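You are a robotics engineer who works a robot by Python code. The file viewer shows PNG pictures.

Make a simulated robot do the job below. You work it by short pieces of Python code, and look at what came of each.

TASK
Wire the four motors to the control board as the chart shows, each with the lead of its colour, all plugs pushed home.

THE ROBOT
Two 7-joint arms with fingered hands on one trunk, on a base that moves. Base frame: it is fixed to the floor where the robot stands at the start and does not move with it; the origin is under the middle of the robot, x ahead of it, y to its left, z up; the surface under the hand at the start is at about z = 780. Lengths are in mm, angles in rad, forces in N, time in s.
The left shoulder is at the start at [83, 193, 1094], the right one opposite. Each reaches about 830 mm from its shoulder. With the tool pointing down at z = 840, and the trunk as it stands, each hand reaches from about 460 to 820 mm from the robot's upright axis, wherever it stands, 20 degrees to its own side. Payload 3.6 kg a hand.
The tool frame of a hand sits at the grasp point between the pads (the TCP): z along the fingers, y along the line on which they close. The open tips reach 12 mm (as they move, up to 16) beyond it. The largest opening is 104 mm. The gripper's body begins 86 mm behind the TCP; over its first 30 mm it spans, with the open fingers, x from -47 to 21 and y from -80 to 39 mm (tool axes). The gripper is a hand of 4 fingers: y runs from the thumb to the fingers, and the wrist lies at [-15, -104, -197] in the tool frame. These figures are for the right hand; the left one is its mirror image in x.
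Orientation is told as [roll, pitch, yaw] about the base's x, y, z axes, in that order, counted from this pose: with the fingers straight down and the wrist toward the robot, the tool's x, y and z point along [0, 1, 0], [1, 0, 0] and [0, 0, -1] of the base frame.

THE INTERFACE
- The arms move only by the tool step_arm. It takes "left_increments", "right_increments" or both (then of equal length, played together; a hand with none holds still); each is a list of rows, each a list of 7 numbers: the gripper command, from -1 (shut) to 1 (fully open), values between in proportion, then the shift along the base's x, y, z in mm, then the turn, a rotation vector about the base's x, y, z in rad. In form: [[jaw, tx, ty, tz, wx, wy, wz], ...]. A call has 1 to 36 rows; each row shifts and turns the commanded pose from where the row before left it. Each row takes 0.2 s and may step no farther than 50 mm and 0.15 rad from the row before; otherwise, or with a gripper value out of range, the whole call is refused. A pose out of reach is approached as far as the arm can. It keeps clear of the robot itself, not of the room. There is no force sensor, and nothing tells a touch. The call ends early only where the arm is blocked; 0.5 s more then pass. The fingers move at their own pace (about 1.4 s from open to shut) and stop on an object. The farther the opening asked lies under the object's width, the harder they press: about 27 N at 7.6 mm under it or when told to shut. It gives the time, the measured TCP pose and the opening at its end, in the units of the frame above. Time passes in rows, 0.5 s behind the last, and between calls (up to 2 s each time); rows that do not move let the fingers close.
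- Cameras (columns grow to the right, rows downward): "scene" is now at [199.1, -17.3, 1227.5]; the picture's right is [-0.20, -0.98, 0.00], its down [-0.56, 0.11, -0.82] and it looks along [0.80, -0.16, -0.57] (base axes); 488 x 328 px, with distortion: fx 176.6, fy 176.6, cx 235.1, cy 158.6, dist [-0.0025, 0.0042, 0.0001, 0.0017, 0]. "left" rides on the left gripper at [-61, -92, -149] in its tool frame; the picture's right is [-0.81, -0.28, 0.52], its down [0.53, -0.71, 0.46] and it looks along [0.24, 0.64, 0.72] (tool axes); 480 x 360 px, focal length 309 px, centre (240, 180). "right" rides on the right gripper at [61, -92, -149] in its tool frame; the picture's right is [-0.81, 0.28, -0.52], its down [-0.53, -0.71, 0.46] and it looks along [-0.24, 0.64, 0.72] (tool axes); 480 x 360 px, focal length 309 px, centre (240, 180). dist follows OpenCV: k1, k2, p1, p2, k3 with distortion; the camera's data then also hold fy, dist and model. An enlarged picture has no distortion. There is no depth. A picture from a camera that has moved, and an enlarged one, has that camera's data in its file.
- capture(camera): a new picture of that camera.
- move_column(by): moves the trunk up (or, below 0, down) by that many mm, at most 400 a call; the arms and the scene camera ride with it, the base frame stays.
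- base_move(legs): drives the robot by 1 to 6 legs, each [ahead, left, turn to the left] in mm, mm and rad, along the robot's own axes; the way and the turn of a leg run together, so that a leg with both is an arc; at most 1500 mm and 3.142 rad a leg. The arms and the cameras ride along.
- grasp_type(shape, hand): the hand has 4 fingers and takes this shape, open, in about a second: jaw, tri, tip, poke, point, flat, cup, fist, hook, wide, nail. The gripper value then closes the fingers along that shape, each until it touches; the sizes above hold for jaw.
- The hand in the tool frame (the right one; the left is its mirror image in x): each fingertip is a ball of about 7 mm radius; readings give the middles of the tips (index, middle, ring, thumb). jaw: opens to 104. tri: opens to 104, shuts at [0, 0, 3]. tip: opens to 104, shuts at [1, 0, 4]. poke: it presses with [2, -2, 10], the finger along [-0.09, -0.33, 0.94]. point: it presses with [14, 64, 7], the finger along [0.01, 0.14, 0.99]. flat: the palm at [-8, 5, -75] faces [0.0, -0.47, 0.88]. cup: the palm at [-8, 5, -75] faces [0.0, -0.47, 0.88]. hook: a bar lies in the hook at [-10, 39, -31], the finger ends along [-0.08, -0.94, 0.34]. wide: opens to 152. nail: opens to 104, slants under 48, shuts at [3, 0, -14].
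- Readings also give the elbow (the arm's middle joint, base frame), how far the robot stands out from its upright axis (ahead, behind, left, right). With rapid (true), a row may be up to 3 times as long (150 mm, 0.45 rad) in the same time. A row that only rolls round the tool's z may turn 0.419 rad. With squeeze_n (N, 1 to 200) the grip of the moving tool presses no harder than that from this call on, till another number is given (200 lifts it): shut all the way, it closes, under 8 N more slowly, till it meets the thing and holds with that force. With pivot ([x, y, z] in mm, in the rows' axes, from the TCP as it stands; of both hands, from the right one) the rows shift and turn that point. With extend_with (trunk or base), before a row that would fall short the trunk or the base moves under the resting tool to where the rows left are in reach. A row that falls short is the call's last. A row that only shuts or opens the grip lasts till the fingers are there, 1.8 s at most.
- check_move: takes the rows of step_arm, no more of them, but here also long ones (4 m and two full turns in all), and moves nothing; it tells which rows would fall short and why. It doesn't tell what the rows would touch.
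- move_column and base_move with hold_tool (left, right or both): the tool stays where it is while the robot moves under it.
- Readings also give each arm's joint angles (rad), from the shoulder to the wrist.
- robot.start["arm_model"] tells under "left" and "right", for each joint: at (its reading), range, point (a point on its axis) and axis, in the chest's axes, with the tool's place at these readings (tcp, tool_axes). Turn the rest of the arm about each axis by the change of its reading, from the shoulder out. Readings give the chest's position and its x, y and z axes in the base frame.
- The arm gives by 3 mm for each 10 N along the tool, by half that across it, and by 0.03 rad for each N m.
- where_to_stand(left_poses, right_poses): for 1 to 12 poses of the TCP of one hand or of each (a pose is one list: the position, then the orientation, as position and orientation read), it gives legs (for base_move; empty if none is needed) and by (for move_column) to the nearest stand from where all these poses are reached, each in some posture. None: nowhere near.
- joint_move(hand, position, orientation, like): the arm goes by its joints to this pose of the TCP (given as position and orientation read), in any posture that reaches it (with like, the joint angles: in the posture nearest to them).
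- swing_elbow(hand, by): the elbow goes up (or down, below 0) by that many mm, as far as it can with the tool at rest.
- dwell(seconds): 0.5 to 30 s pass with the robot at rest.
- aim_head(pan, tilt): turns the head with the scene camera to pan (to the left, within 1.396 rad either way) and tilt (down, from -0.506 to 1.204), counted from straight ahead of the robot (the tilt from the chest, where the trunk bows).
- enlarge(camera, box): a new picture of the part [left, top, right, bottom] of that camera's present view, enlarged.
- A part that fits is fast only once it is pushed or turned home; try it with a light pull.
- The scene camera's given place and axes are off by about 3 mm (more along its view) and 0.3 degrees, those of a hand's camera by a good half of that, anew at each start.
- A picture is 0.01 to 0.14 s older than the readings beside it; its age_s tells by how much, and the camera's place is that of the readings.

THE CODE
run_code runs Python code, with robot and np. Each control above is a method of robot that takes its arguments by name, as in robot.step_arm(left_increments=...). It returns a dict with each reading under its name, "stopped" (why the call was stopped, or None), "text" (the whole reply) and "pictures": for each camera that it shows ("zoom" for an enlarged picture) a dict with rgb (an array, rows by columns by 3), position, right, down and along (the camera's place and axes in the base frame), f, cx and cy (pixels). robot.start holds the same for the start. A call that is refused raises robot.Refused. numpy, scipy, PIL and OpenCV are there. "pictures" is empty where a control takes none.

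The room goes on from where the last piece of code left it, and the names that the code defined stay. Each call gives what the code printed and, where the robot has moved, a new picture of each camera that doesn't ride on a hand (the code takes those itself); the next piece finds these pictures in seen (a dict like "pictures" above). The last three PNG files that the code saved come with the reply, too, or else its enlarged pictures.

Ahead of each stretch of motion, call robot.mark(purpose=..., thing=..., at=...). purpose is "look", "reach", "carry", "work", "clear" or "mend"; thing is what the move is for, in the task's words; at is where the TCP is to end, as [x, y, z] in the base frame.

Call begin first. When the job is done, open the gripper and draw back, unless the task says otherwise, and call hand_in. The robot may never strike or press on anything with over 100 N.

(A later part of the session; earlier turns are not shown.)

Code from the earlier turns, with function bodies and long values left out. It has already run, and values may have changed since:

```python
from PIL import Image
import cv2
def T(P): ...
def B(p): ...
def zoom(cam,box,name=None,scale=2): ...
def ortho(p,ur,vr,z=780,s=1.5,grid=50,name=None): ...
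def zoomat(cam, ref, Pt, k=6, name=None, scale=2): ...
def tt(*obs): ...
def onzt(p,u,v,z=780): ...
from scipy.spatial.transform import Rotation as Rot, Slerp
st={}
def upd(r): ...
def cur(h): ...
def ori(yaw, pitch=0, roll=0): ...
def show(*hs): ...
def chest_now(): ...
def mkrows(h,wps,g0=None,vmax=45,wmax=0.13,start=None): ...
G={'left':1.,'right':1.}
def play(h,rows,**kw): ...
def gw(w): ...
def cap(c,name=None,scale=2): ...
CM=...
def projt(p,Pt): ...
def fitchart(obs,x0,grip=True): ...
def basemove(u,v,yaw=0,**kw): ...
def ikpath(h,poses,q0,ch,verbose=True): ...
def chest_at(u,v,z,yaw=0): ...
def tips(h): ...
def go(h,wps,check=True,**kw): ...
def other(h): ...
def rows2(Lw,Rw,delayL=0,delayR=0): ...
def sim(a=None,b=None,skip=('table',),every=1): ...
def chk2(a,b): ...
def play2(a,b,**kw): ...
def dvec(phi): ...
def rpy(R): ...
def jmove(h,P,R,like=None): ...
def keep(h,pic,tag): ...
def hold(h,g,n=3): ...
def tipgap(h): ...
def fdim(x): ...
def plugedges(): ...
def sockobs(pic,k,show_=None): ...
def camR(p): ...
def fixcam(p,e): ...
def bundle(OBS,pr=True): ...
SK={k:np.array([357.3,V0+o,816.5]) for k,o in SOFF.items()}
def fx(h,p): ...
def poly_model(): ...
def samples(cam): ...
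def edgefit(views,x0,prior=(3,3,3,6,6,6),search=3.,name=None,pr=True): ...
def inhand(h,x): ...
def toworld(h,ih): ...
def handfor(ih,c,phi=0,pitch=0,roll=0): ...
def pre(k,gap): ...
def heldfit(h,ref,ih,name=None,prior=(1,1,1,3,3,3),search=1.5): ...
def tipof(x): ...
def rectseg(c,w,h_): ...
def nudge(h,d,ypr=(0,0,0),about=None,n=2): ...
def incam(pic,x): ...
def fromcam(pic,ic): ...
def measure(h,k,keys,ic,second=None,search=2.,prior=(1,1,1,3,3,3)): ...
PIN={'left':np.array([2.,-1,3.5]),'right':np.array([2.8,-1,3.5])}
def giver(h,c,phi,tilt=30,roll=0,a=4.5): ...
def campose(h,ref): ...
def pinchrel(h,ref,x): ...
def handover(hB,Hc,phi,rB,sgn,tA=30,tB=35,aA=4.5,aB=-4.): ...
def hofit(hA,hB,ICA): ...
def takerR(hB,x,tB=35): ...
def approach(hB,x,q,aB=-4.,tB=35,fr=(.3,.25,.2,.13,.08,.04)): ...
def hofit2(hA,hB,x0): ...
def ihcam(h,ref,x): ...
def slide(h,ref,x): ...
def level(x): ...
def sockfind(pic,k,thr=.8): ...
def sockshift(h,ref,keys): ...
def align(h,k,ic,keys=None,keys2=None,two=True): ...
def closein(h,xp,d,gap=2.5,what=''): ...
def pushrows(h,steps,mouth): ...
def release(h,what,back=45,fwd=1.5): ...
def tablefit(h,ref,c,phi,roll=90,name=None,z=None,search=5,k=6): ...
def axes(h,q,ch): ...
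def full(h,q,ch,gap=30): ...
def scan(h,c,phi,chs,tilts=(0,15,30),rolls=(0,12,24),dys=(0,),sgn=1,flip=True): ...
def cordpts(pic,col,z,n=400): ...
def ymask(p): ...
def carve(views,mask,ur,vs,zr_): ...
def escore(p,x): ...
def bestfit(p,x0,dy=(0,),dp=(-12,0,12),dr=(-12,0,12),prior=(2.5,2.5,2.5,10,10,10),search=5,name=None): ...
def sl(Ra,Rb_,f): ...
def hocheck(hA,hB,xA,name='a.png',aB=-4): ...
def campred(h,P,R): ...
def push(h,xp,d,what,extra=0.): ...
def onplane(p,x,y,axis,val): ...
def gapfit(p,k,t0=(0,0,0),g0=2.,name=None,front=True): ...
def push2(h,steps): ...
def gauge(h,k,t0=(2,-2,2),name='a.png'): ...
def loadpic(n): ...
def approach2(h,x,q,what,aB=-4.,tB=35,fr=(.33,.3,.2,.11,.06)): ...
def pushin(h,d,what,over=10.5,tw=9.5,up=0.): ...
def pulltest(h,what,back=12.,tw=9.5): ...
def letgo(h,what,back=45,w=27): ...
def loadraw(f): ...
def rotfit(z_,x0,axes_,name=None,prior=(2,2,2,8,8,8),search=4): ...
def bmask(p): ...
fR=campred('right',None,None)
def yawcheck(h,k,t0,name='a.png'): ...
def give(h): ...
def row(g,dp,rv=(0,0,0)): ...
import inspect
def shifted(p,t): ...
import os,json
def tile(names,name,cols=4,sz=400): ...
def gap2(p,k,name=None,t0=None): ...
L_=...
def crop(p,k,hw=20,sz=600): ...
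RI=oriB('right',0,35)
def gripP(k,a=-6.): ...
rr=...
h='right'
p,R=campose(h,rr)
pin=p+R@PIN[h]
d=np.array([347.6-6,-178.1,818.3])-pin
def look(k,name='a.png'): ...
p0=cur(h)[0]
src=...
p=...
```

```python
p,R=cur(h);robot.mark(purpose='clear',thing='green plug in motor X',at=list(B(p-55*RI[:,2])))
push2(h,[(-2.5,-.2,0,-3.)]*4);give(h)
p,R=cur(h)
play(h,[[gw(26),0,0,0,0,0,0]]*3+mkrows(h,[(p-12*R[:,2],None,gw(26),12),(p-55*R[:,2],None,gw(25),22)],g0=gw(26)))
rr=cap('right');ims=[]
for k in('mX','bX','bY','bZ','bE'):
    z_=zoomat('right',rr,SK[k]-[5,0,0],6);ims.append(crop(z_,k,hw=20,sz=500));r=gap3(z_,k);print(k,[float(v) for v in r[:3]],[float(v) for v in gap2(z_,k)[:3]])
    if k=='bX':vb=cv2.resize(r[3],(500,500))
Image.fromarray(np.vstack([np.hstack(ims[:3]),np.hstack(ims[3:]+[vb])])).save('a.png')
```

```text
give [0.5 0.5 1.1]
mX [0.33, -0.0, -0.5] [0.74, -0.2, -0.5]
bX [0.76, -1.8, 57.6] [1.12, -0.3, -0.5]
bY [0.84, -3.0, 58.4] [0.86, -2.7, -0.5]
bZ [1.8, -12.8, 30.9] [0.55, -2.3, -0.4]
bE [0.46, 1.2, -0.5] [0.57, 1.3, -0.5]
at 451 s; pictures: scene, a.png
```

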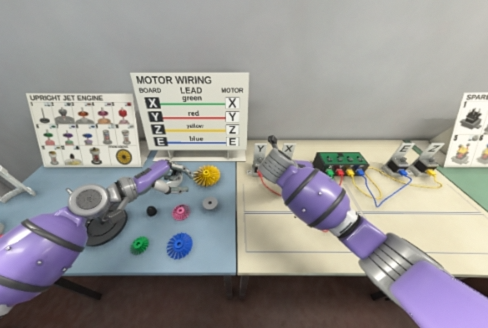

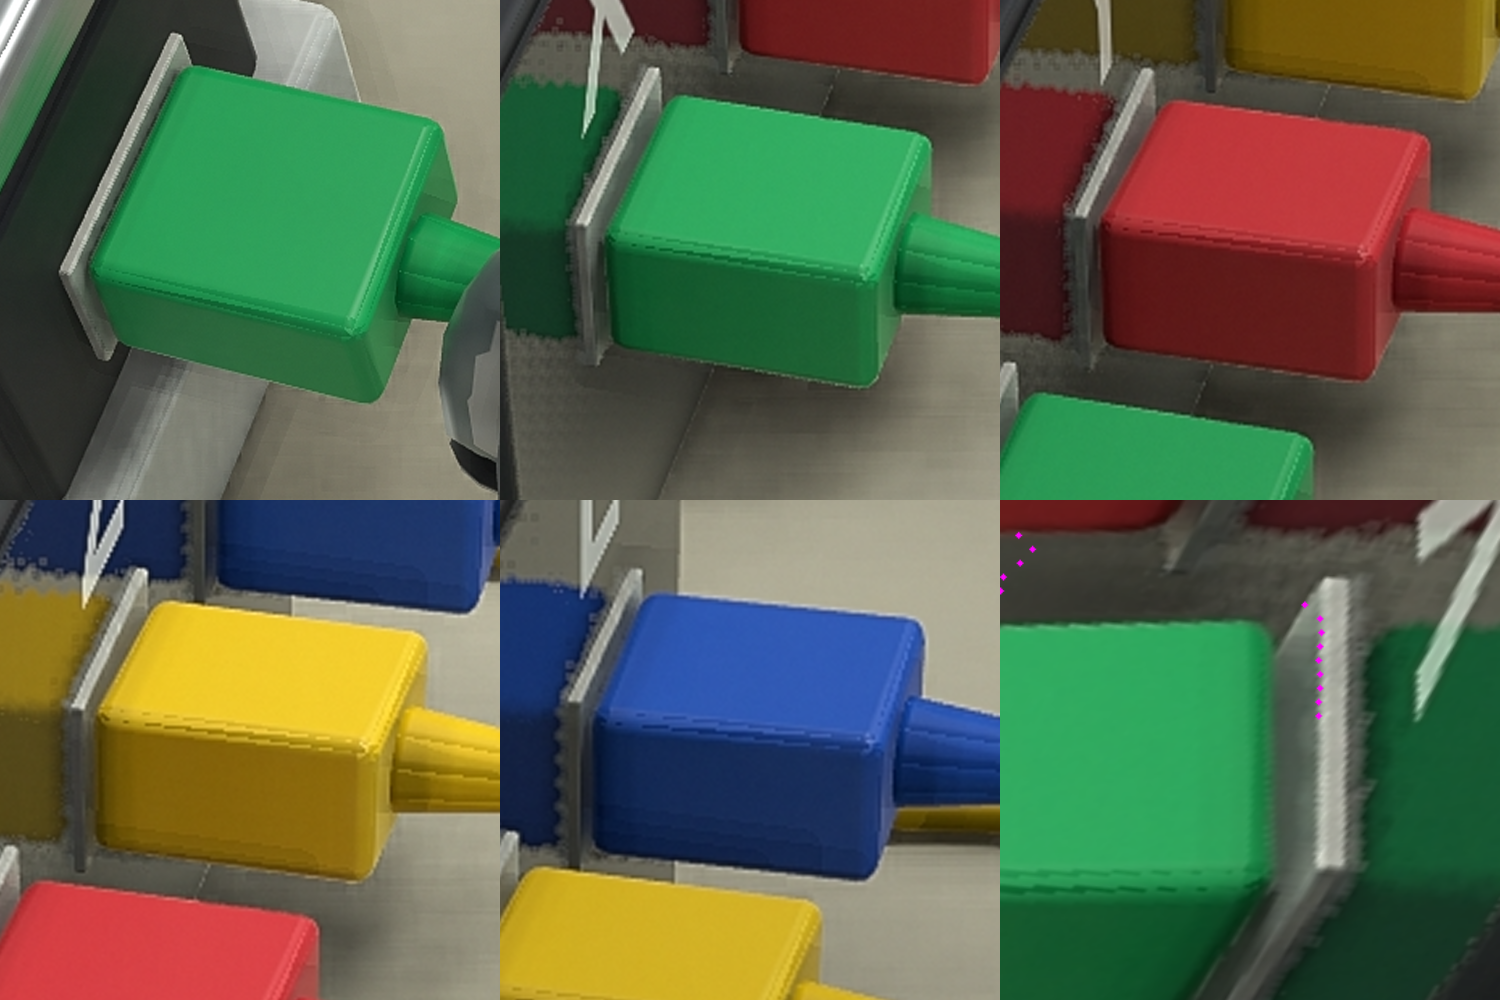

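```python
PbX=gripP('bX')+[0,.5,0]
wps=[(PbX-58*RI[:,2]+[0,20,0],RI,gw(23),38),(PbX-30*RI[:,2],RI,gw(22),15)]
b=mkrows('right',wps);sim(None,b)
robot.mark(purpose='reach',thing='green plug in board X',at=list(B(PbX)))
if go('right',wps):
    show('right');rr=cap('right');zr=fx('right',zoomat('right',rr,SK['bX']-[10,0,0],5))
    xh=edgefit([zr],np.r_[SK['bX']+[1,-2,1.7]-[12.,0,0],0,-1,0],prior=(1.,1.5,.7,3,3,3),search=1.6,name='a.png');q=pinchrel('right',rr,xh)
    print([float(v) for v in gap3(zoomat('right',rr,SK['bX']-[5,0,0],6),'bX')[:3]],tipgap('right'),np.round(tips('right'),1));zoomat('left',cap('left'),SK['bX']-[15,0,-10],6,'b.png')
```

```text
sim 7 {'pair': (224.1, (0, 26), 0), 'left': (48.4, 'pole', 26, 0), 'right': (15.2, 'plbX', 7, 6)} ikerr {'left': 0, 'right': np.float64(0.0)}
    left [ 0.53  0.81 -0.26  1.89  1.74 -0.56 -0.51] elb [-183.  441.  983.]
    right [ 1.01  0.68 -0.67  1.52  0.   -1.47  2.27] elb [ -75. -348.  997.]
right p [ 319.69 -341.96  842.8 ] ypr [-90.3    0.23  34.89] w 21.7 q [1.025, 0.686, -0.682, 1.515, 0.019, -1.475, 2.276] elb [ -71.85 -350.06 1002.7 ]
base [-289.45   26.79] 0.004 chest [-249.11   26.13 1208.3 ] pitch 0.403 stopped None t 452.4
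edgefit [ 347.39 -343.47  818.38    0.5    -2.54   -1.24] n [169]
pinch in plug axes [-22.27   1.53  25.71] pinch line [-0.01 -1.   -0.02]
[0.98, -0.3, -0.3] 38.1 [[ 321.9 -360.8  839.4]
 [ 285.7 -337.9  877.9]
 [ 267.5 -335.   873.6]
 [ 320.8 -322.8  841.8]]
at 452 s; pictures: scene, a.png, b.png
```

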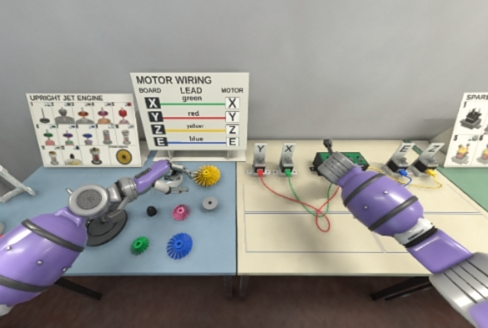

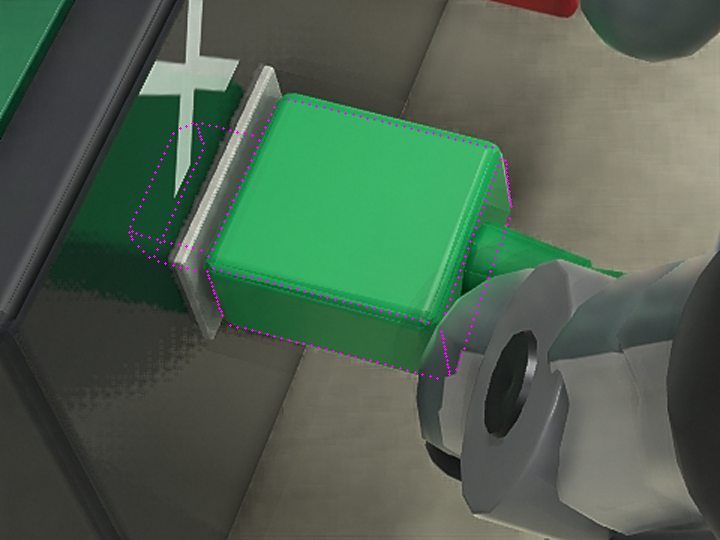

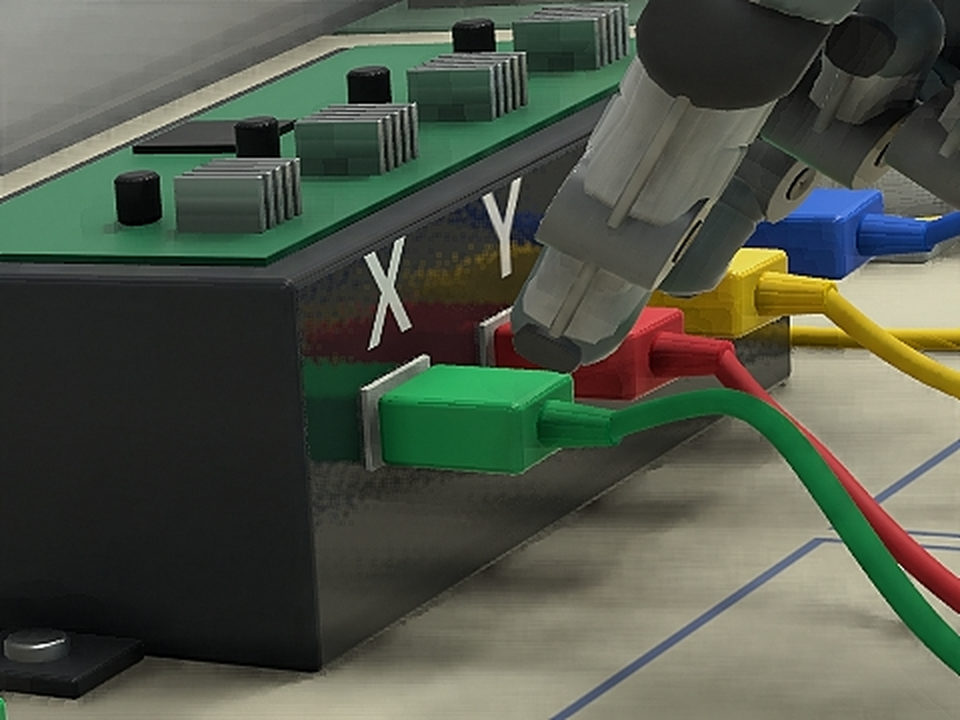

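```python
p,R=campose(h,rr);pin=p+R@PIN[h];d=np.array([347.3-6,-343.2,818.3])-pin;print(d)
play(h,[row(gw(w),d*[f,fl,f]) for w,f,fl in((21.5,.4,.2),(21,.3,.2),(20,.2,.3),(19,.1,.3))]+[row(-1,[0,0,0])]*3);print(tipgap(h));give(h)
def look(k,name='a.png'):
    rr=cap('right');a=zoomat('right',rr,SK[k]-[10,0,0],6);b=zoomat('left',cap('left'),SK[k]-[10,0,0],6);print(k,'gap',[float(v) for v in gap3(a,k)[:3]])
    Image.fromarray(cv2.resize(np.hstack([a['rgb'],b['rgb']]),None,fx=1.5,fy=1.5,interpolation=cv2.INTER_CUBIC)).save(name)
look('bX','b.png')
if 25.5<tipgap(h)<29.5:
    p0=cur(h)[0];robot.mark(purpose='work',thing='green plug into board X',at=list(B(p0+[2,0,0])))
    push2(h,[(1.6,.1,0,1.5)]*7);print(cur(h)[0]-p0,tipgap(h),st['stopped']);give(h);look('bX')
```

```text
[ 17.31  -1.61 -24.74]
27.5
give [0.2 0.4 0.9]
bX gap [0.99, 0.2, -0.5]
[3.71 1.02 0.  ] 27.3 None
give [8.  0.5 1.1]
bX gap [0.57, 1.3, -0.4]
at 457 s; pictures: scene, b.png, a.png
```

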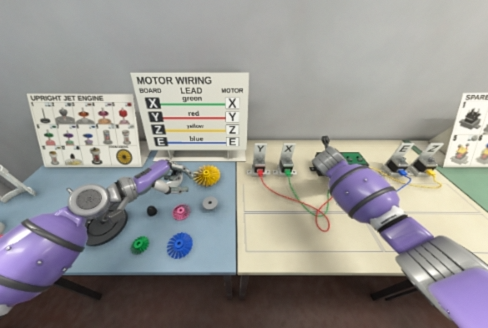

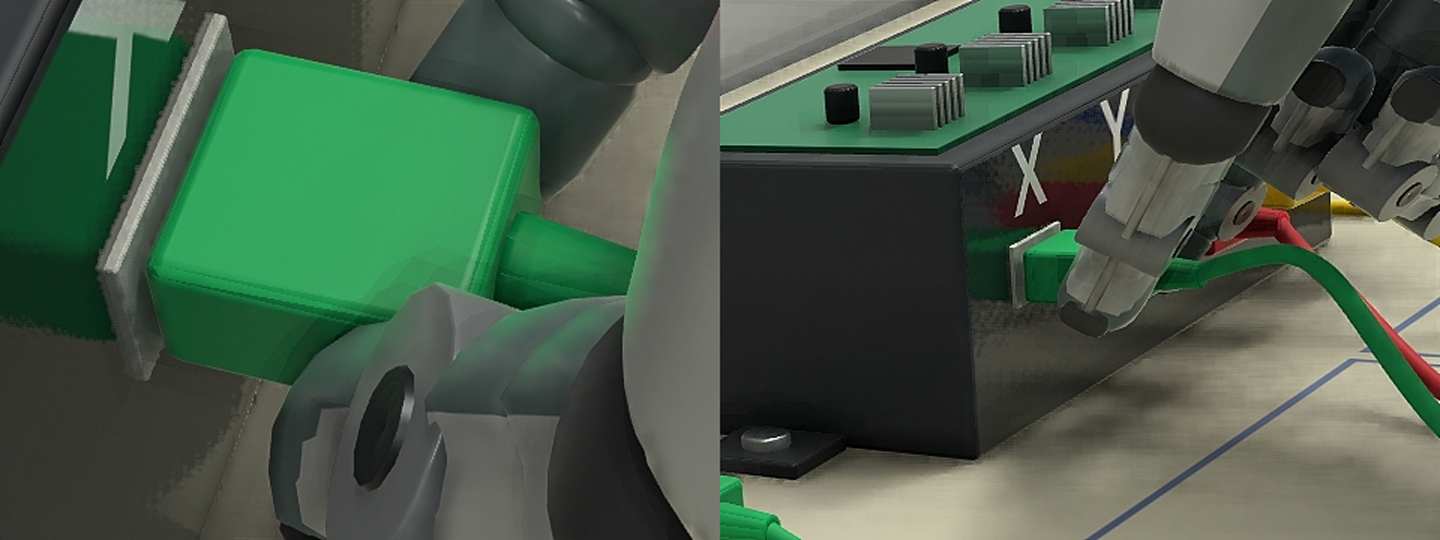

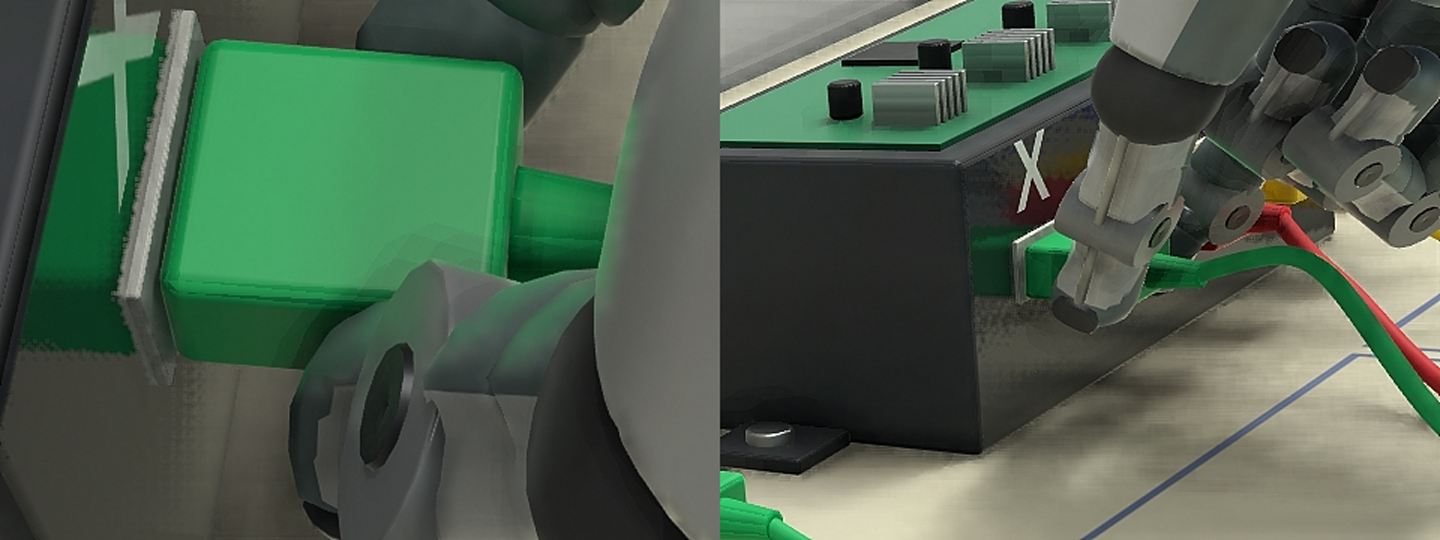

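```python
p0=cur(h)[0];push2(h,[(1.0,.3,0,1.1)]*2);print(cur(h)[0]-p0,tipgap(h),st['stopped']);g=give(h);look('bX','b.png')
p,R=cur(h);robot.mark(purpose='clear',thing='green plug in board X',at=list(B(p-55*RI[:,2])))
push2(h,[(-2.55,-.25,0,-3.1)]*4);give(h)
p,R=cur(h)
play(h,[row(gw(23),[0,.5,0]),row(gw(23),[0,.3,0]),row(gw(23),[0,0,0])]+mkrows(h,[(p+[0,.8,0]-12*R[:,2],None,gw(23),12),(p-55*R[:,2],None,gw(25),22)],g0=gw(23),start=(p+[0,.8,0],R)))
rr=cap('right');ims=[]
src=inspect.getsource(gap2).replace("plug=np.clip((sat-.3)/.25,0,1)*np.clip((val-95)/30,0,1)","ch_=im.max(2)-im.min(2);plug=np.clip((sat-.25)/.3,0,1)*np.clip((ch_-15)/20,0,1)").replace('def gap2','def gap3').replace("idx=np.where(col>.5)[0]","idx=np.where(col>.5)[0];runs=np.split(idx,np.where(np.diff(idx)>1)[0]+1);idx=max(runs,key=len)")
exec(src)
for k in('bX','bY','bZ','bE','mE','mZ'):
    z_=zoomat('right',rr,SK[k]-[5,0,0],6);ims.append(crop(z_,k,hw=20,sz=500))
    try:print(k,[float(v) for v in gap3(z_,k)[:3]])
    except Exception as e:print(k,e)
Image.fromarray(np.vstack([np.hstack(ims[:3]),np.hstack(ims[3:])])).save('a.png');show()
```

```text
[ 3.16 -0.44  0.4 ] 27.2 None
give [7.4 1.5 1.1]
bX gap [0.52, 1.2, -0.5]
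give [0.7 1.3 0.7]
bX [0.57, 0.8, -0.3]
bY [0.74, 3.0, -0.5]
bZ [0.51, -2.3, -0.4]
bE [0.49, 1.2, -0.6]
mE [0.47, 0.6, -0.8]
mZ [0.24, -1.9, -0.1]
left p [207.04 169.16 923.6 ] ypr [-24.69 -35.12 -30.14] w 22.6 q [0.534, 0.815, -0.26, 1.888, 1.737, -0.559, -0.508] elb [-185.01  442.69  983.9 ]
right p [ 310.08 -343.99  864.2 ] ypr [-90.24   0.4   35.01] w 23.6 q [1.011, 0.717, -0.646, 1.604, 0.04, -1.538, 2.25] elb [ -77.42 -355.2  1003.5 ]
base [-289.45   26.79] 0.004 chest [-247.97   27.74 1208.3 ] pitch 0.403 stopped None t 461.5
at 461 s; pictures: scene, b.png, a.png
```

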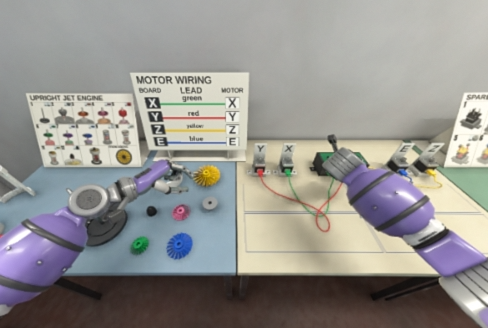

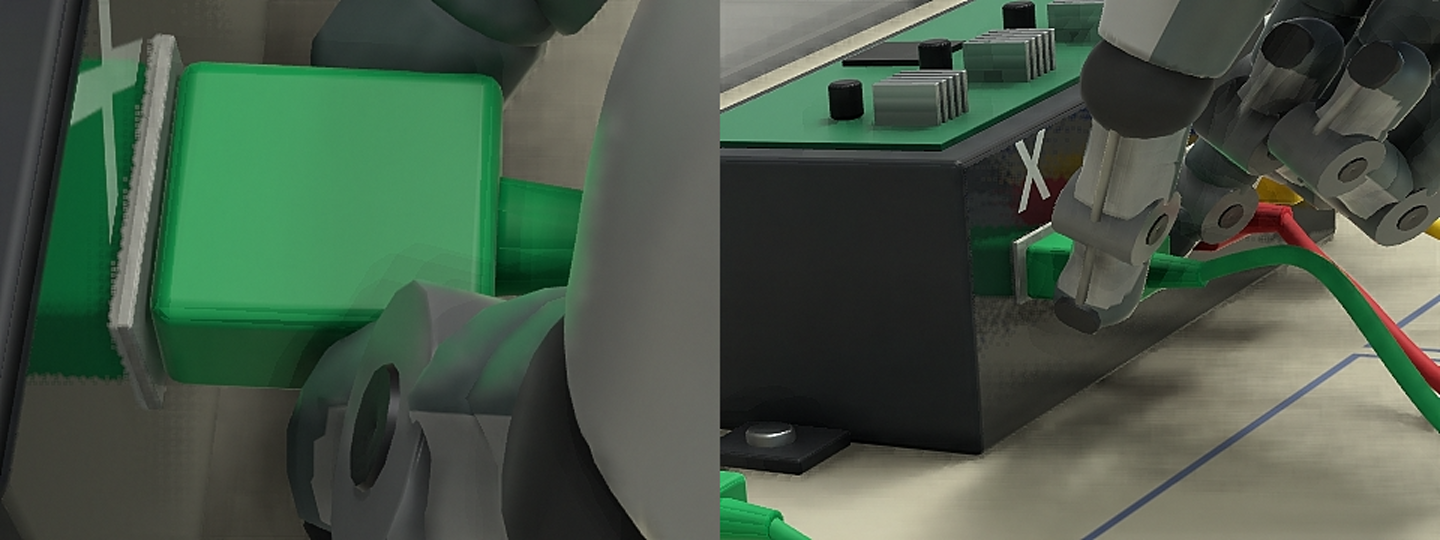

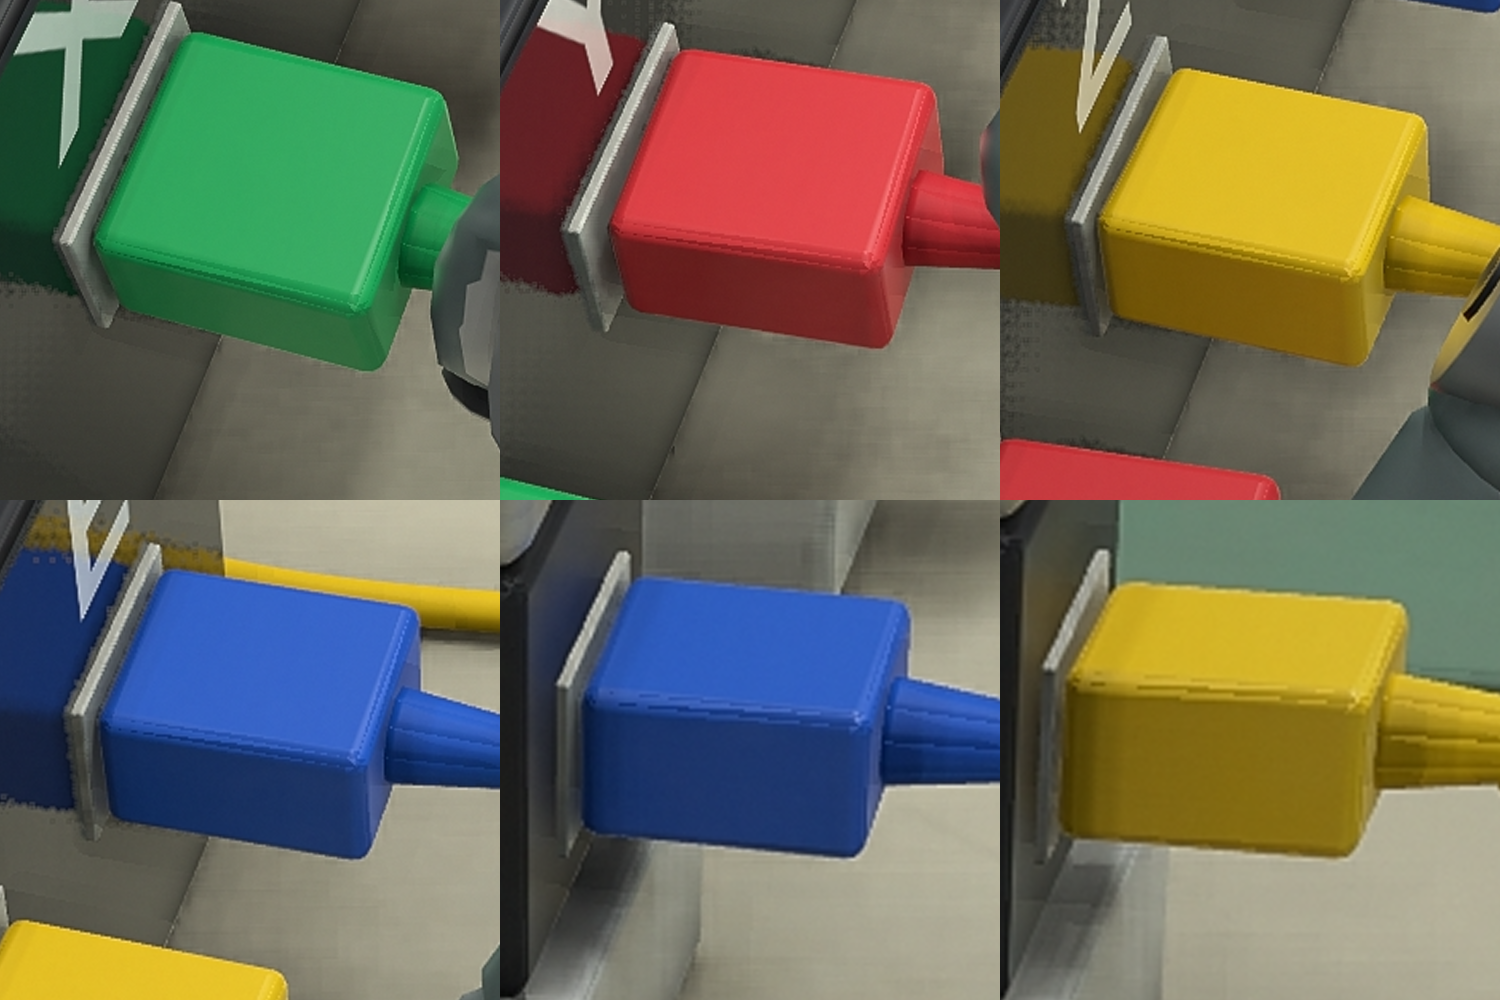

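```python
ch=chest_now()
for P,R in (([175,-280,1010],ori(15,-5,0)),([150,-280,1030],ori(20,-10,0)),([175,-300,1000],ori(25,-15,0))):
    P=np.array(P,float);q=ikpath('right',[([285,-340,930],sl(cur('right')[1],R,.15)),(P,R)],st['right_joint angles'],ch)
    Pf=P+[-350+289,-620-27,0];print('  final',Pf,[fR(Pf,R,np.array(x,float)) for x in([181,-692,780],[240,-450,780],[345,-400,816],[345,-736,816])])
q=ikpath('left',[([240,150,1050],ori(-15,-18,-15)),([300,150,1180],ori(-3,0,0))],st['left_joint angles'],ch)
ch2=chest_at(-195,52,1207)
q=ikpath('left',[([394,175,1180],ori(-3,0,0)),([495,190,1160],ori(-4,3)),([508,190,1130],ori(-5,6)),([509,189.5,1080],ori(-6.5,11.2)),([503,190,1130],ori(-6.5,9.3)),([440,190,1172],ori(-6.5,9)),([330,190,1185],ori(-8,9))],q,ch2)
for bu in(-330,-380):
    ch3=chest_at(bu,-620,1207);ikpath('left',[([525+bu,-480,1185],ori(-8,9)),([120,-480,1130],ori(-12,10)),([110,-480,1082],ori(-12,11)),([155,-482,1080],ori(-12,11)),([140,-482,1180],ori(-12,8))],q,ch3)
ZS=zoom('scene',[110,60,290,181],'a.png')
```

```text
right [ 285. -340.  930.] q [ 1.    0.92 -0.62  1.88  0.2  -1.54  2.03] err 0.0 marg 0.47 elb [-103. -403. 1041.] wr [ 143. -257. 1082.]
right [ 175. -280. 1010.] q [ 1.07  1.49 -0.59  2.17  1.23 -0.96  0.47] err 0.0 marg 0.35 elb [-186. -474. 1180.] wr [  62. -326. 1197.]
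  final [ 114. -927. 1010.] [array([ 16., 144., 460.]), array([-82.,  -4., 628.]), array([-26., -56., 691.]), array([144., 105., 507.])]
right [ 285. -340.  930.] q [ 0.99  0.93 -0.62  1.89  0.18 -1.52  2.04] err 0.0 marg 0.49 elb [-106. -405. 1041.] wr [ 140. -257. 1079.]
right [ 150. -280. 1030.] q [ 0.9   1.76 -0.54  2.25  1.36 -0.62  0.41] err 0.0 marg 0.26 elb [-227. -474. 1250.] wr [  26. -341. 1206.]
  final [  89. -927. 1030.] [array([ 40., 159., 491.]), array([-31.,  32., 660.]), array([ 20.,  -8., 726.]), array([156., 131., 545.])]
right [ 285. -340.  930.] q [ 0.98  0.94 -0.63  1.9   0.17 -1.5   2.05] err 0.0 marg 0.51 elb [-109. -407. 1041.] wr [ 137. -257. 1076.]
right [ 175. -300. 1000.] q [ 0.8   1.72 -0.58  2.1   1.53 -0.4   0.06] err 0.0 marg 0.41 elb [-218. -476. 1238.] wr [  44. -378. 1164.]
  final [ 114. -947. 1000.] [array([ 22., 154., 472.]), array([-32.,  30., 658.]), array([ 26.,  -0., 727.]), array([150., 136., 524.])]
left [ 240.  150. 1050.] q [ 1.07  0.65 -0.33  2.15  0.82 -1.36  0.55] err 0.0 marg 0.36 elb [ -60.  402. 1009.] wr [ 105.  254. 1195.]
left [ 300.  150. 1180.] q [ 1.81  0.36 -0.61  1.58  0.74 -1.96  0.6 ] err 0.0 marg 0.05 elb [  66.  316. 1163.] wr [ 197.  170. 1377.]
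left [ 394.  175. 1180.] q [ 1.76  0.37 -0.62  1.58  0.75 -1.96  0.6 ] err 0.0 marg 0.05 elb [ 161.  342. 1164.] wr [ 291.  195. 1377.]
left [ 495.  190. 1160.] q [ 1.92  0.23 -0.68  0.94  0.7  -1.64  0.31] err 0.0 marg 0.36 elb [ 174.  298. 1207.] wr [ 402.  212. 1363.]
left [ 508.  190. 1130.] q [ 1.93  0.18 -0.69  0.77  0.7  -1.57  0.24] err 0.0 marg 0.44 elb [ 176.  283. 1210.] wr [ 426.  212. 1337.]
left [ 509.   189.5 1080. ] q [ 1.9   0.14 -0.71  0.61  0.71 -1.52  0.16] err 0.0 marg 0.49 elb [ 178.  268. 1203.] wr [ 447.  212. 1294.]
left [ 503.  190. 1130.] q [ 1.97  0.15 -0.69  0.66  0.72 -1.59  0.17] err 0.0 marg 0.42 elb [ 177.  273. 1223.] wr [ 434.  213. 1342.]
left [ 440.  190. 1172.] q [ 1.89  0.28 -0.65  1.13  0.77 -1.87  0.36] err 0.0 marg 0.14 elb [ 171.  315. 1199.] wr [ 370.  213. 1383.]
left [ 330.  190. 1185.] q [ 1.88  0.54 -0.76  1.69  1.14 -2.01  0.72] err 0.0 marg 0.0 elb [ 144.  389. 1197.] wr [ 261.  215. 1396.]
left [ 195. -480. 1185.] q [ 1.88  0.55 -0.76  1.69  1.14 -2.01  0.72] err 0.0 marg 0.0 elb [   8. -282. 1196.] wr [ 126. -455. 1396.]
left [ 120. -480. 1130.] q [ 1.71  0.69 -0.72  2.07  1.26 -2.01  0.89] err 0.0 marg 0.0 elb [ -20. -243. 1156.] wr [  56. -451. 1342.]
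left [ 110. -480. 1082.] q [ 1.58  0.74 -0.75  2.16  1.2  -1.94  0.91] err 0.0 marg 0.07 elb [ -35. -231. 1128.] wr [  50. -452. 1296.]
left [ 155. -482. 1080.] q [ 1.61  0.69 -0.79  1.99  1.13 -1.88  0.79] err 0.0 marg 0.13 elb [ -24. -245. 1131.] wr [  95. -454. 1294.]
left [ 140. -482. 1180.] q [ 1.86  0.66 -0.76  1.93  1.29 -2.01  0.84] err 0.0 marg 0.0 elb [  -9. -253. 1194.] wr [  69. -452. 1390.]
left [ 145. -480. 1185.] q [ 1.88  0.55 -0.76  1.69  1.14 -2.01  0.72] err 0.0 marg 0.0 elb [ -42. -282. 1196.] wr [  76. -455. 1396.]
left [ 120. -480. 1130.] q [ 1.73  0.63 -0.75  1.88  1.16 -1.95  0.74] err 0.0 marg 0.06 elb [ -58. -260. 1157.] wr [  56. -451. 1342.]
left [ 110. -480. 1082.] q [ 1.61  0.68 -0.77  1.96  1.12 -1.89  0.77] err 0.0 marg 0.12 elb [ -72. -248. 1130.] wr [  50. -452. 1296.]
left [ 155. -482. 1080.] q [ 1.65  0.61 -0.82  1.77  1.07 -1.83  0.66] err 0.0 marg 0.18 elb [ -59. -266. 1136.] wr [  95. -454. 1294.]
left [ 140. -482. 1180.] q [ 1.85  0.57 -0.75  1.73  1.16 -1.98  0.68] err 0.0 marg 0.03 elb [ -45. -276. 1190.] wr [  69. -451. 1390.]
at 461 s; pictures: a.png
```

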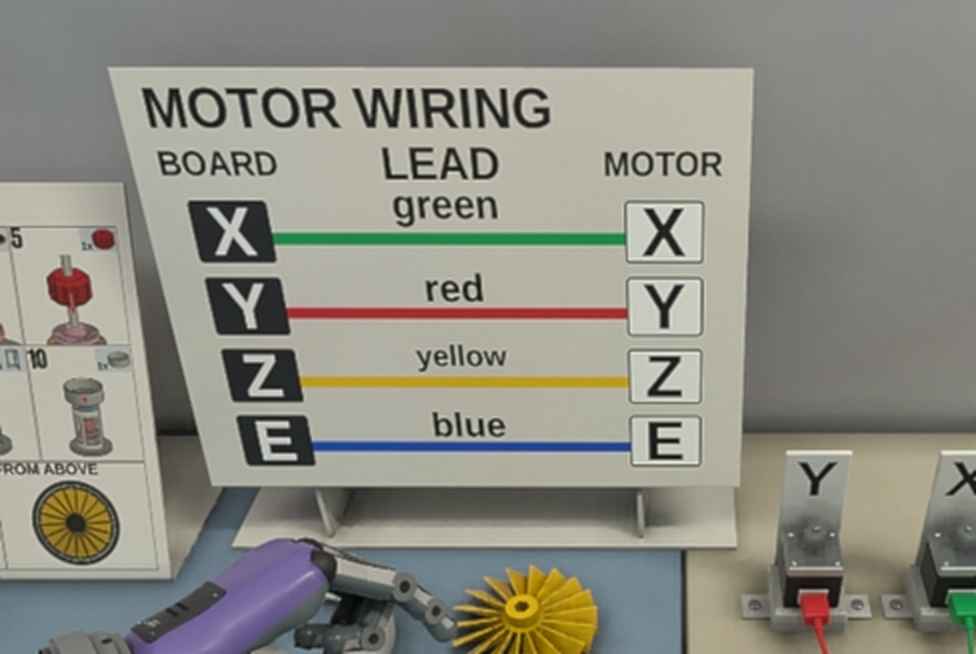

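```python
xc=fitchart([(ZS,'fFL',232,546),(ZS,'fFR',737,547),(ZS,'bL',212,485),(ZS,'bR',739,486),(ZS,'tL',108,68),(ZS,'tR',753,69)],[438,190,780,0,0,0],grip=False)
RRs=ori(25,-10,0);PRs=np.array([291,-290,1030.]);pR,RR0=cur('right')
a,b=rows2([([240,155,1050],ori(-15,-18,-15),gw(30),30),([320,160,1178],ori(-3,0,0),gw(44),30)],[([292,-335,930],sl(RR0,RRs,.18),gw(28),25),(PRs,RRs,gw(40),30)])
sim(a,b)
if chk2(a,b):
    robot.mark(purpose='reach',thing='wiring chart (to put it back)',at=list(B([509,189.5,1080])))
    play2(a,b,squeeze_n=200);upd(robot.grasp_type(shape='jaw',hand='left'));G['left']=1.;show()
    sc=cap('scene');ortho(sc,(0,450),(-800,50),s=1.2,grid=50,name='a.png');cap('right','b.png')
```

```text
pose [441.   187.27 782.13  -0.12   0.68  -0.42] res [-1.5  -1.59 -0.03 -1.2   0.77  1.39  0.54  1.38  0.24  0.45 -0.02 -0.49]
fFL [442.55 395.26 783.69]
fFR [439.5  -20.72 784.58]
fBL [572.53 394.31 782.15]
fBR [569.49 -21.68 783.04]
sim 16 {'pair': (346.5, (27, 27), 8), 'left': (82.3, 'pole', 26, 0), 'right': (54.5, 'board', 0, 0)} ikerr {'left': np.float64(0.0), 'right': np.float64(0.0)}
    left [ 1.85  0.39 -0.67  1.49  0.77 -1.87  0.57] elb [  65.  323. 1174.]
    right [ 1.41  1.14 -0.74  1.66  1.39 -1.03 -0.06] elb [ -96. -440. 1133.]
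reach ok
left p [ 317.69  160.52 1177.7 ] ypr [-2.81  0.11 -0.06] w 90.4 q [1.885, 0.428, -0.731, 1.487, 0.834, -1.841, 0.607] elb [  63.31  331.28 1184.4 ]
right p [ 290.1  -288.06 1029.3 ] ypr [ 24.92 -10.26  -0.06] w 38.1 q [1.431, 1.147, -0.777, 1.667, 1.388, -1.014, -0.04] elb [ -95.43 -440.24 1132.8 ]
base [-289.45   26.79] 0.004 chest [-248.19   27.75 1208.5 ] pitch 0.403 stopped None t 466.1
at 467 s; pictures: scene, a.png, b.png
```

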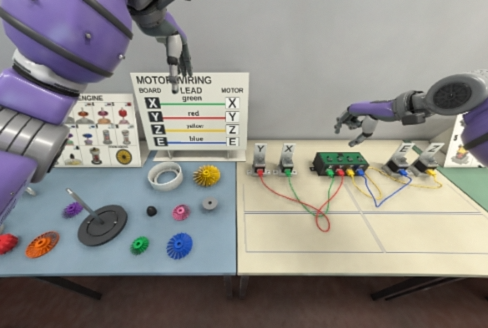

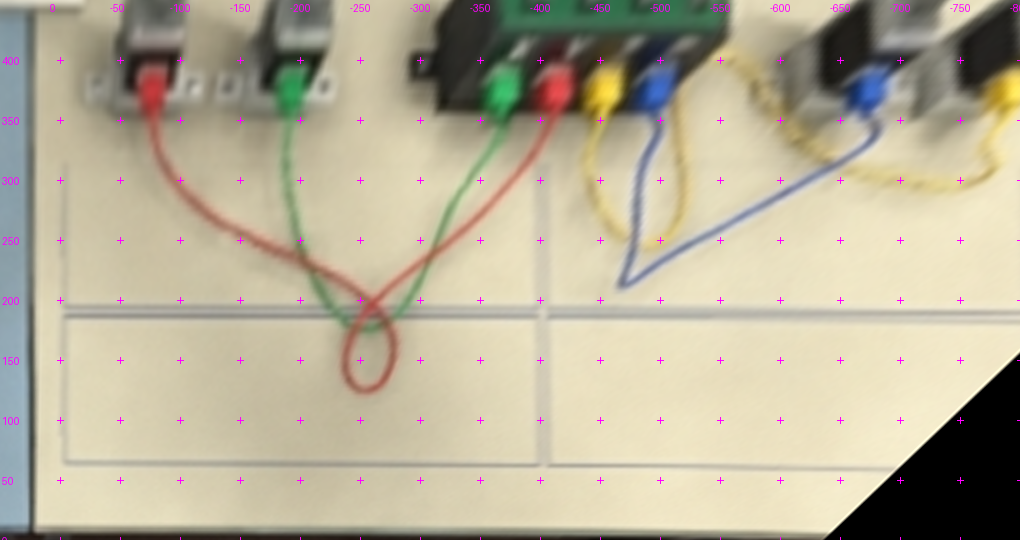

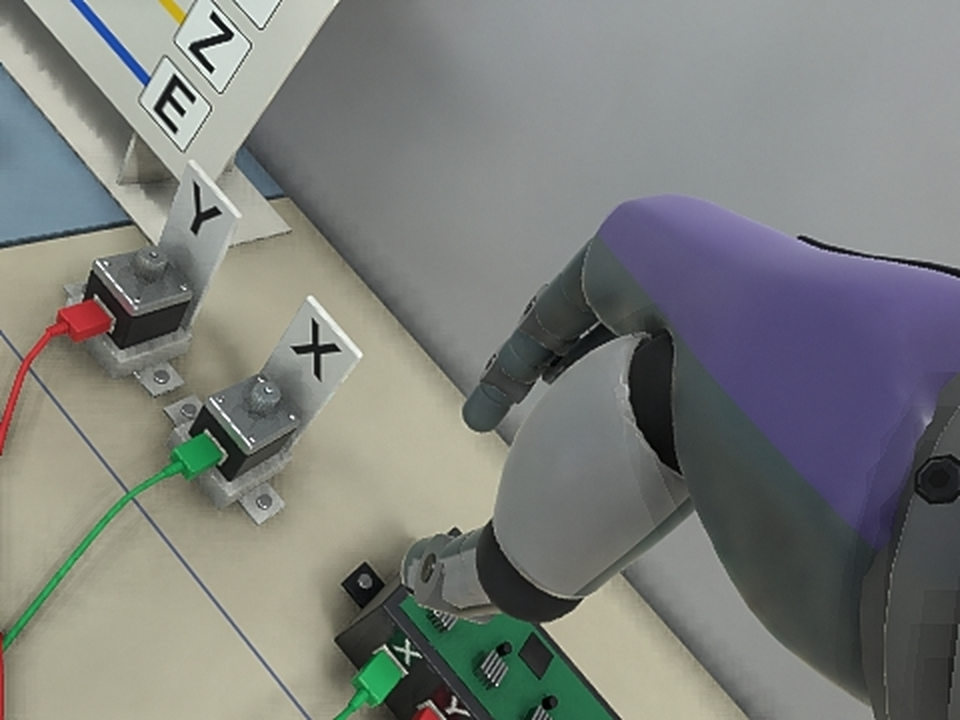

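```python
basemove(-195,52);show()
ZS=zoom('scene',[110,30,330,178],'a.png');L=cap('left','b.png');Rr=cap('right','c.png')
```

```text
left p [ 414.28  182.06 1176.7 ] ypr [-3.04  0.23 -0.17] w 93.7 q [1.883, 0.429, -0.731, 1.489, 0.834, -1.841, 0.607] elb [ 155.58  356.8  1182.9 ]
right p [ 383.08 -264.85 1028.7 ] ypr [ 24.64 -10.14  -0.06] w 38.1 q [1.431, 1.147, -0.777, 1.667, 1.388, -1.014, -0.04] elb [  -5.42 -417.5  1136.1 ]
base [-198.57   51.02] 0.0 chest [-154.07   52.57 1207.4 ] pitch 0.402 stopped None t 470.6
at 472 s; pictures: scene, a.png, b.png, c.png
```

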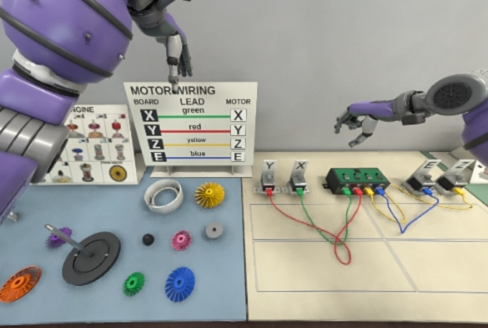

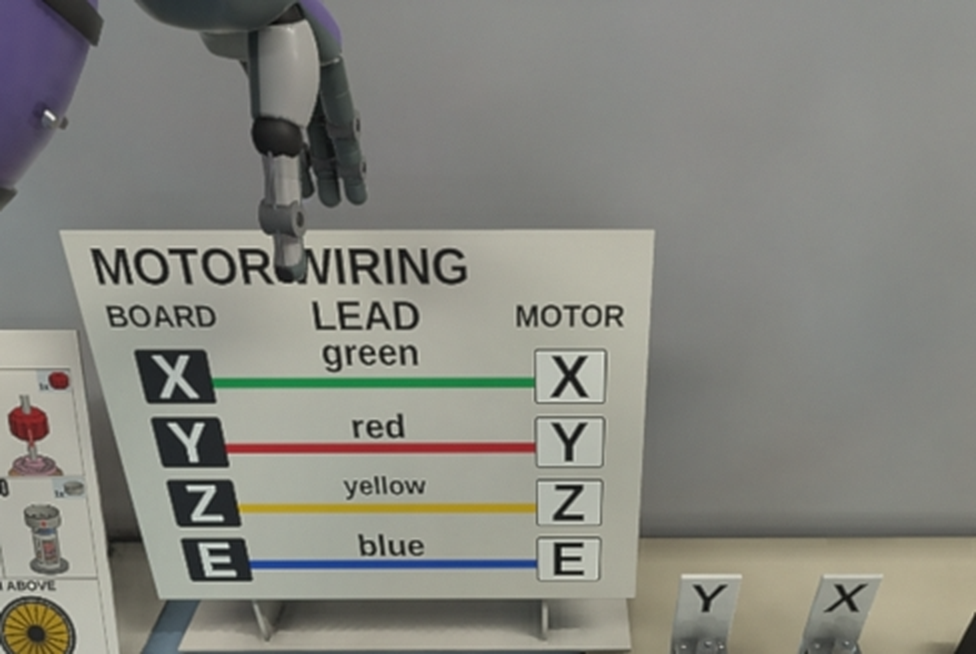

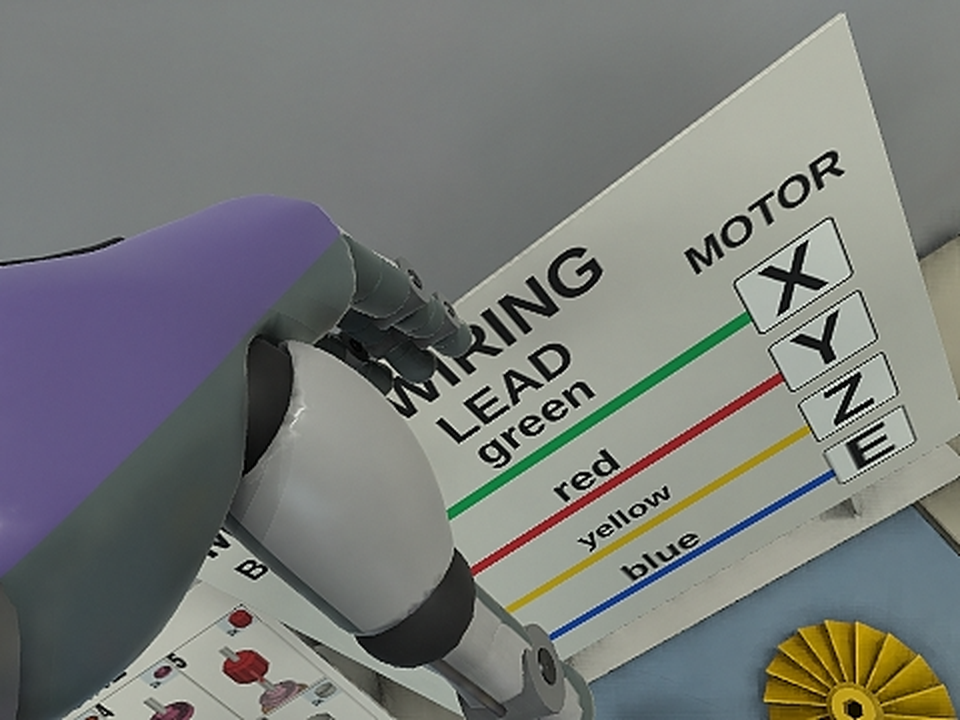

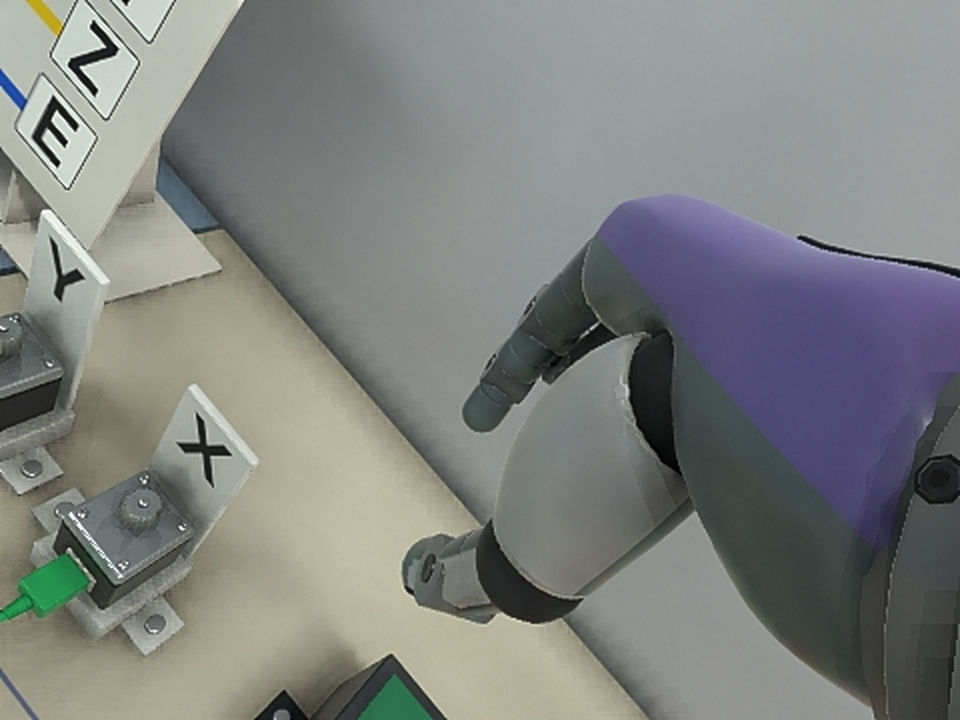

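```python
Lf=fx('left',L);Rf=fx('right',Rr)
xc=fitchart([(ZS,'bL',160,598),(ZS,'bR',635,597),(ZS,'tL',60,231),(ZS,'tR',654,231),(ZS,'fFR',631,649),(Lf,'tR',843,16),(Rf,'fBR',220,269),(Rf,'bR',88,251)],[438,190,780,0,0,0],grip=False)
Rc=Rot.from_euler('xyz',xc[3:],degrees=True).as_matrix();print('top',xc[:3]+Rc@[85,0,343],'pinch',xc[:3]+Rc@[74.8,0,300],tt((ZS,654,231),(Lf,843,16)))
wps=[([497,188,1160],ori(-4,3),gw(56),30),([511,189,1130],ori(-5,6),gw(50),18),([511,189,1080],ori(-6,11),gw(40),18)]
a=mkrows('left',wps);sim(a,None);print(robot.check_move(left_increments=a)['text'])
```

```text
pose [440.92 188.86 785.27  -0.26   1.8   -0.18] res [-2.36  0.38 -1.4  -1.03 -0.55 -2.3  -3.31 -4.66 -0.72 -2.88  1.62  2.78  1.37  5.48 -0.58  5.51]
fFL [441.61 396.86 786.34]
fFR [440.36 -19.13 788.19]
fBL [571.54 396.45 782.26]
fBR [570.29 -19.54 784.12]
top [ 536.64  190.09 1125.43] pinch [ 525.1   189.93 1082.77] (array([ 546.5 ,  -23.83, 1119.29]), [1.0, 1.0])
sim 8 {'pair': (372.2, (27, 6), 7), 'left': (-9.5, 'chart', 9, 6), 'right': (118.0, 'plateX', 0, 0)} ikerr {'left': np.float64(0.0), 'right': 0}
    left [ 1.99  0.15 -0.81  0.58  0.81 -1.48  0.18] elb [ 177.  269. 1210.]
    right [ 1.43  1.15 -0.78  1.67  1.39 -1.01 -0.04] elb [  -4. -417. 1135.]
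every row is in reach
left fingertips at the last pose, as now bent (base frame): [[1228.0, 177.0, 1067.0], [1237.0, 192.0, 1066.0], [1246.0, 204.0, 1070.0], [1132.0, 239.0, 1091.0]]
at 474 s; pictures: scene
```

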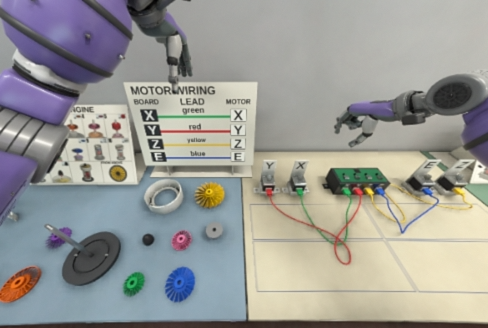

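```python
print('left cam',T(Lf['position']),'scene',T(ZS['position']))
for z in(1119,1123,1127):print(z,'tR by left',onzt(Lf,843/2,16/2,z),'edge',onzt(Lf,460/2,299/2,z),'by scene',onzt(ZS,654/2,231/2,z),onzt(ZS,60/2,231/2,z))
print('fBR',onzt(Rf,220/2,269/2,782),'fFR',onzt(ZS,631/2,649/2,782),'foot front by left',onzt(Lf,590/2,680/2,782),onzt(Lf,940/2,490/2,782))
print('bR',tt((ZS,635,597),(Rf,88,251)))
print('fan',onzt(Lf,853/2,708/2,795))
```

```text
left cam [ 320.63  128.   1326.22] scene [ -33.03   50.81 1323.8 ]
1119 tR by left [ 547.31  -25.19 1119.  ] edge [ 549.48  184.01 1119.  ] by scene [ 544.17  -23.22 1119.  ] [ 546.86  404.59 1119.  ]
1123 tR by left [ 542.93  -22.23 1123.  ] edge [ 545.07  182.93 1123.  ] by scene [ 532.9   -21.78 1123.  ] [ 535.54  397.68 1123.  ]
1127 tR by left [ 538.56  -19.27 1127.  ] edge [ 540.65  181.85 1127.  ] by scene [ 521.62  -20.33 1127.  ] [ 524.21  390.77 1127.  ]
fBR [575.11 -12.77 782.  ] fFR [441.38 -20.8  782.  ] foot front by left [446.61 316.09 782.  ] [444.29   9.96 782.  ]
bR (array([449.86, -19.58, 845.23]), [2.7, 2.7])
fan [352.31 149.11 795.  ]
at 474 s; pictures: none, as the robot has not moved
```

```python
CM.update(bL=[8,208.5,62],bR=[8,-208.5,62],tL=[100,208.5,342],tR=[100,-208.5,342])
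for pt,z in((9,1080),(6,1080),(4,1082),(2,1082)):
    wps=[([512,189,1165],ori(-4,0),gw(60),30),([534,189,1128],ori(-5,min(pt,2)),gw(54),18),([527,189,z],ori(-6,pt),gw(40),18),([520,189,1100],ori(-6,pt),gw(40),18),([503,189,1135],ori(-6,pt),gw(40),18),([450,189,1172],ori(-6,min(pt,9)),gw(40),25)]
    a=mkrows('left',wps);t=robot.check_move(left_increments=a)['text'];print(pt,z,len(a),t.split('left fingertips')[0][:300])
    ikpath('left',[(w[0],w[1]) for w in wps[1:3]],st['left_joint angles'],chest_now())
```

```text
9 1080 18 every row is in reach

left [ 534.  189. 1128.] q [ 2.03  0.17 -0.8   0.63  0.78 -1.41  0.21] err 0.0 marg 0.57 elb [ 176.  275. 1224.] wr [ 438.  213. 1329.]
left [ 527.  189. 1080.] q [ 2.04  0.08 -0.8   0.39  0.8  -1.38  0.1 ] err 0.0 marg 0.36 elb [ 177.  249. 1227.] wr [ 457.  212. 1291.]
6 1080 18 every row is in reach

left [ 534.  189. 1128.] q [ 2.03  0.17 -0.8   0.63  0.78 -1.41  0.21] err 0.0 marg 0.57 elb [ 176.  275. 1224.] wr [ 438.  213. 1329.]
left [ 527.  189. 1080.] q [ 1.96  0.17 -0.81  0.63  0.79 -1.41  0.2 ] err 0.0 marg 0.57 elb [ 177.  276. 1201.] wr [ 446.  213. 1287.]
4 1082 18 every row is in reach

left [ 534.  189. 1128.] q [ 2.03  0.17 -0.8   0.63  0.78 -1.41  0.21] err 0.0 marg 0.57 elb [ 176.  275. 1224.] wr [ 438.  213. 1329.]
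left [ 527.  189. 1082.] q [ 1.93  0.21 -0.81  0.73  0.78 -1.41  0.24] err 0.0 marg 0.6 elb [ 175.  287. 1191.] wr [ 439.  213. 1286.]
2 1082 18 every row is in reach

left [ 534.  189. 1128.] q [ 2.03  0.17 -0.8   0.63  0.78 -1.41  0.21] err 0.0 marg 0.57 elb [ 176.  275. 1224.] wr [ 438.  213. 1329.]
left [ 527.  189. 1082.] q [ 1.89  0.24 -0.81  0.82  0.77 -1.4   0.27] err 0.0 marg 0.61 elb [ 173.  297. 1182.] wr [ 432.  214. 1283.]
at 477 s; pictures: scene
```

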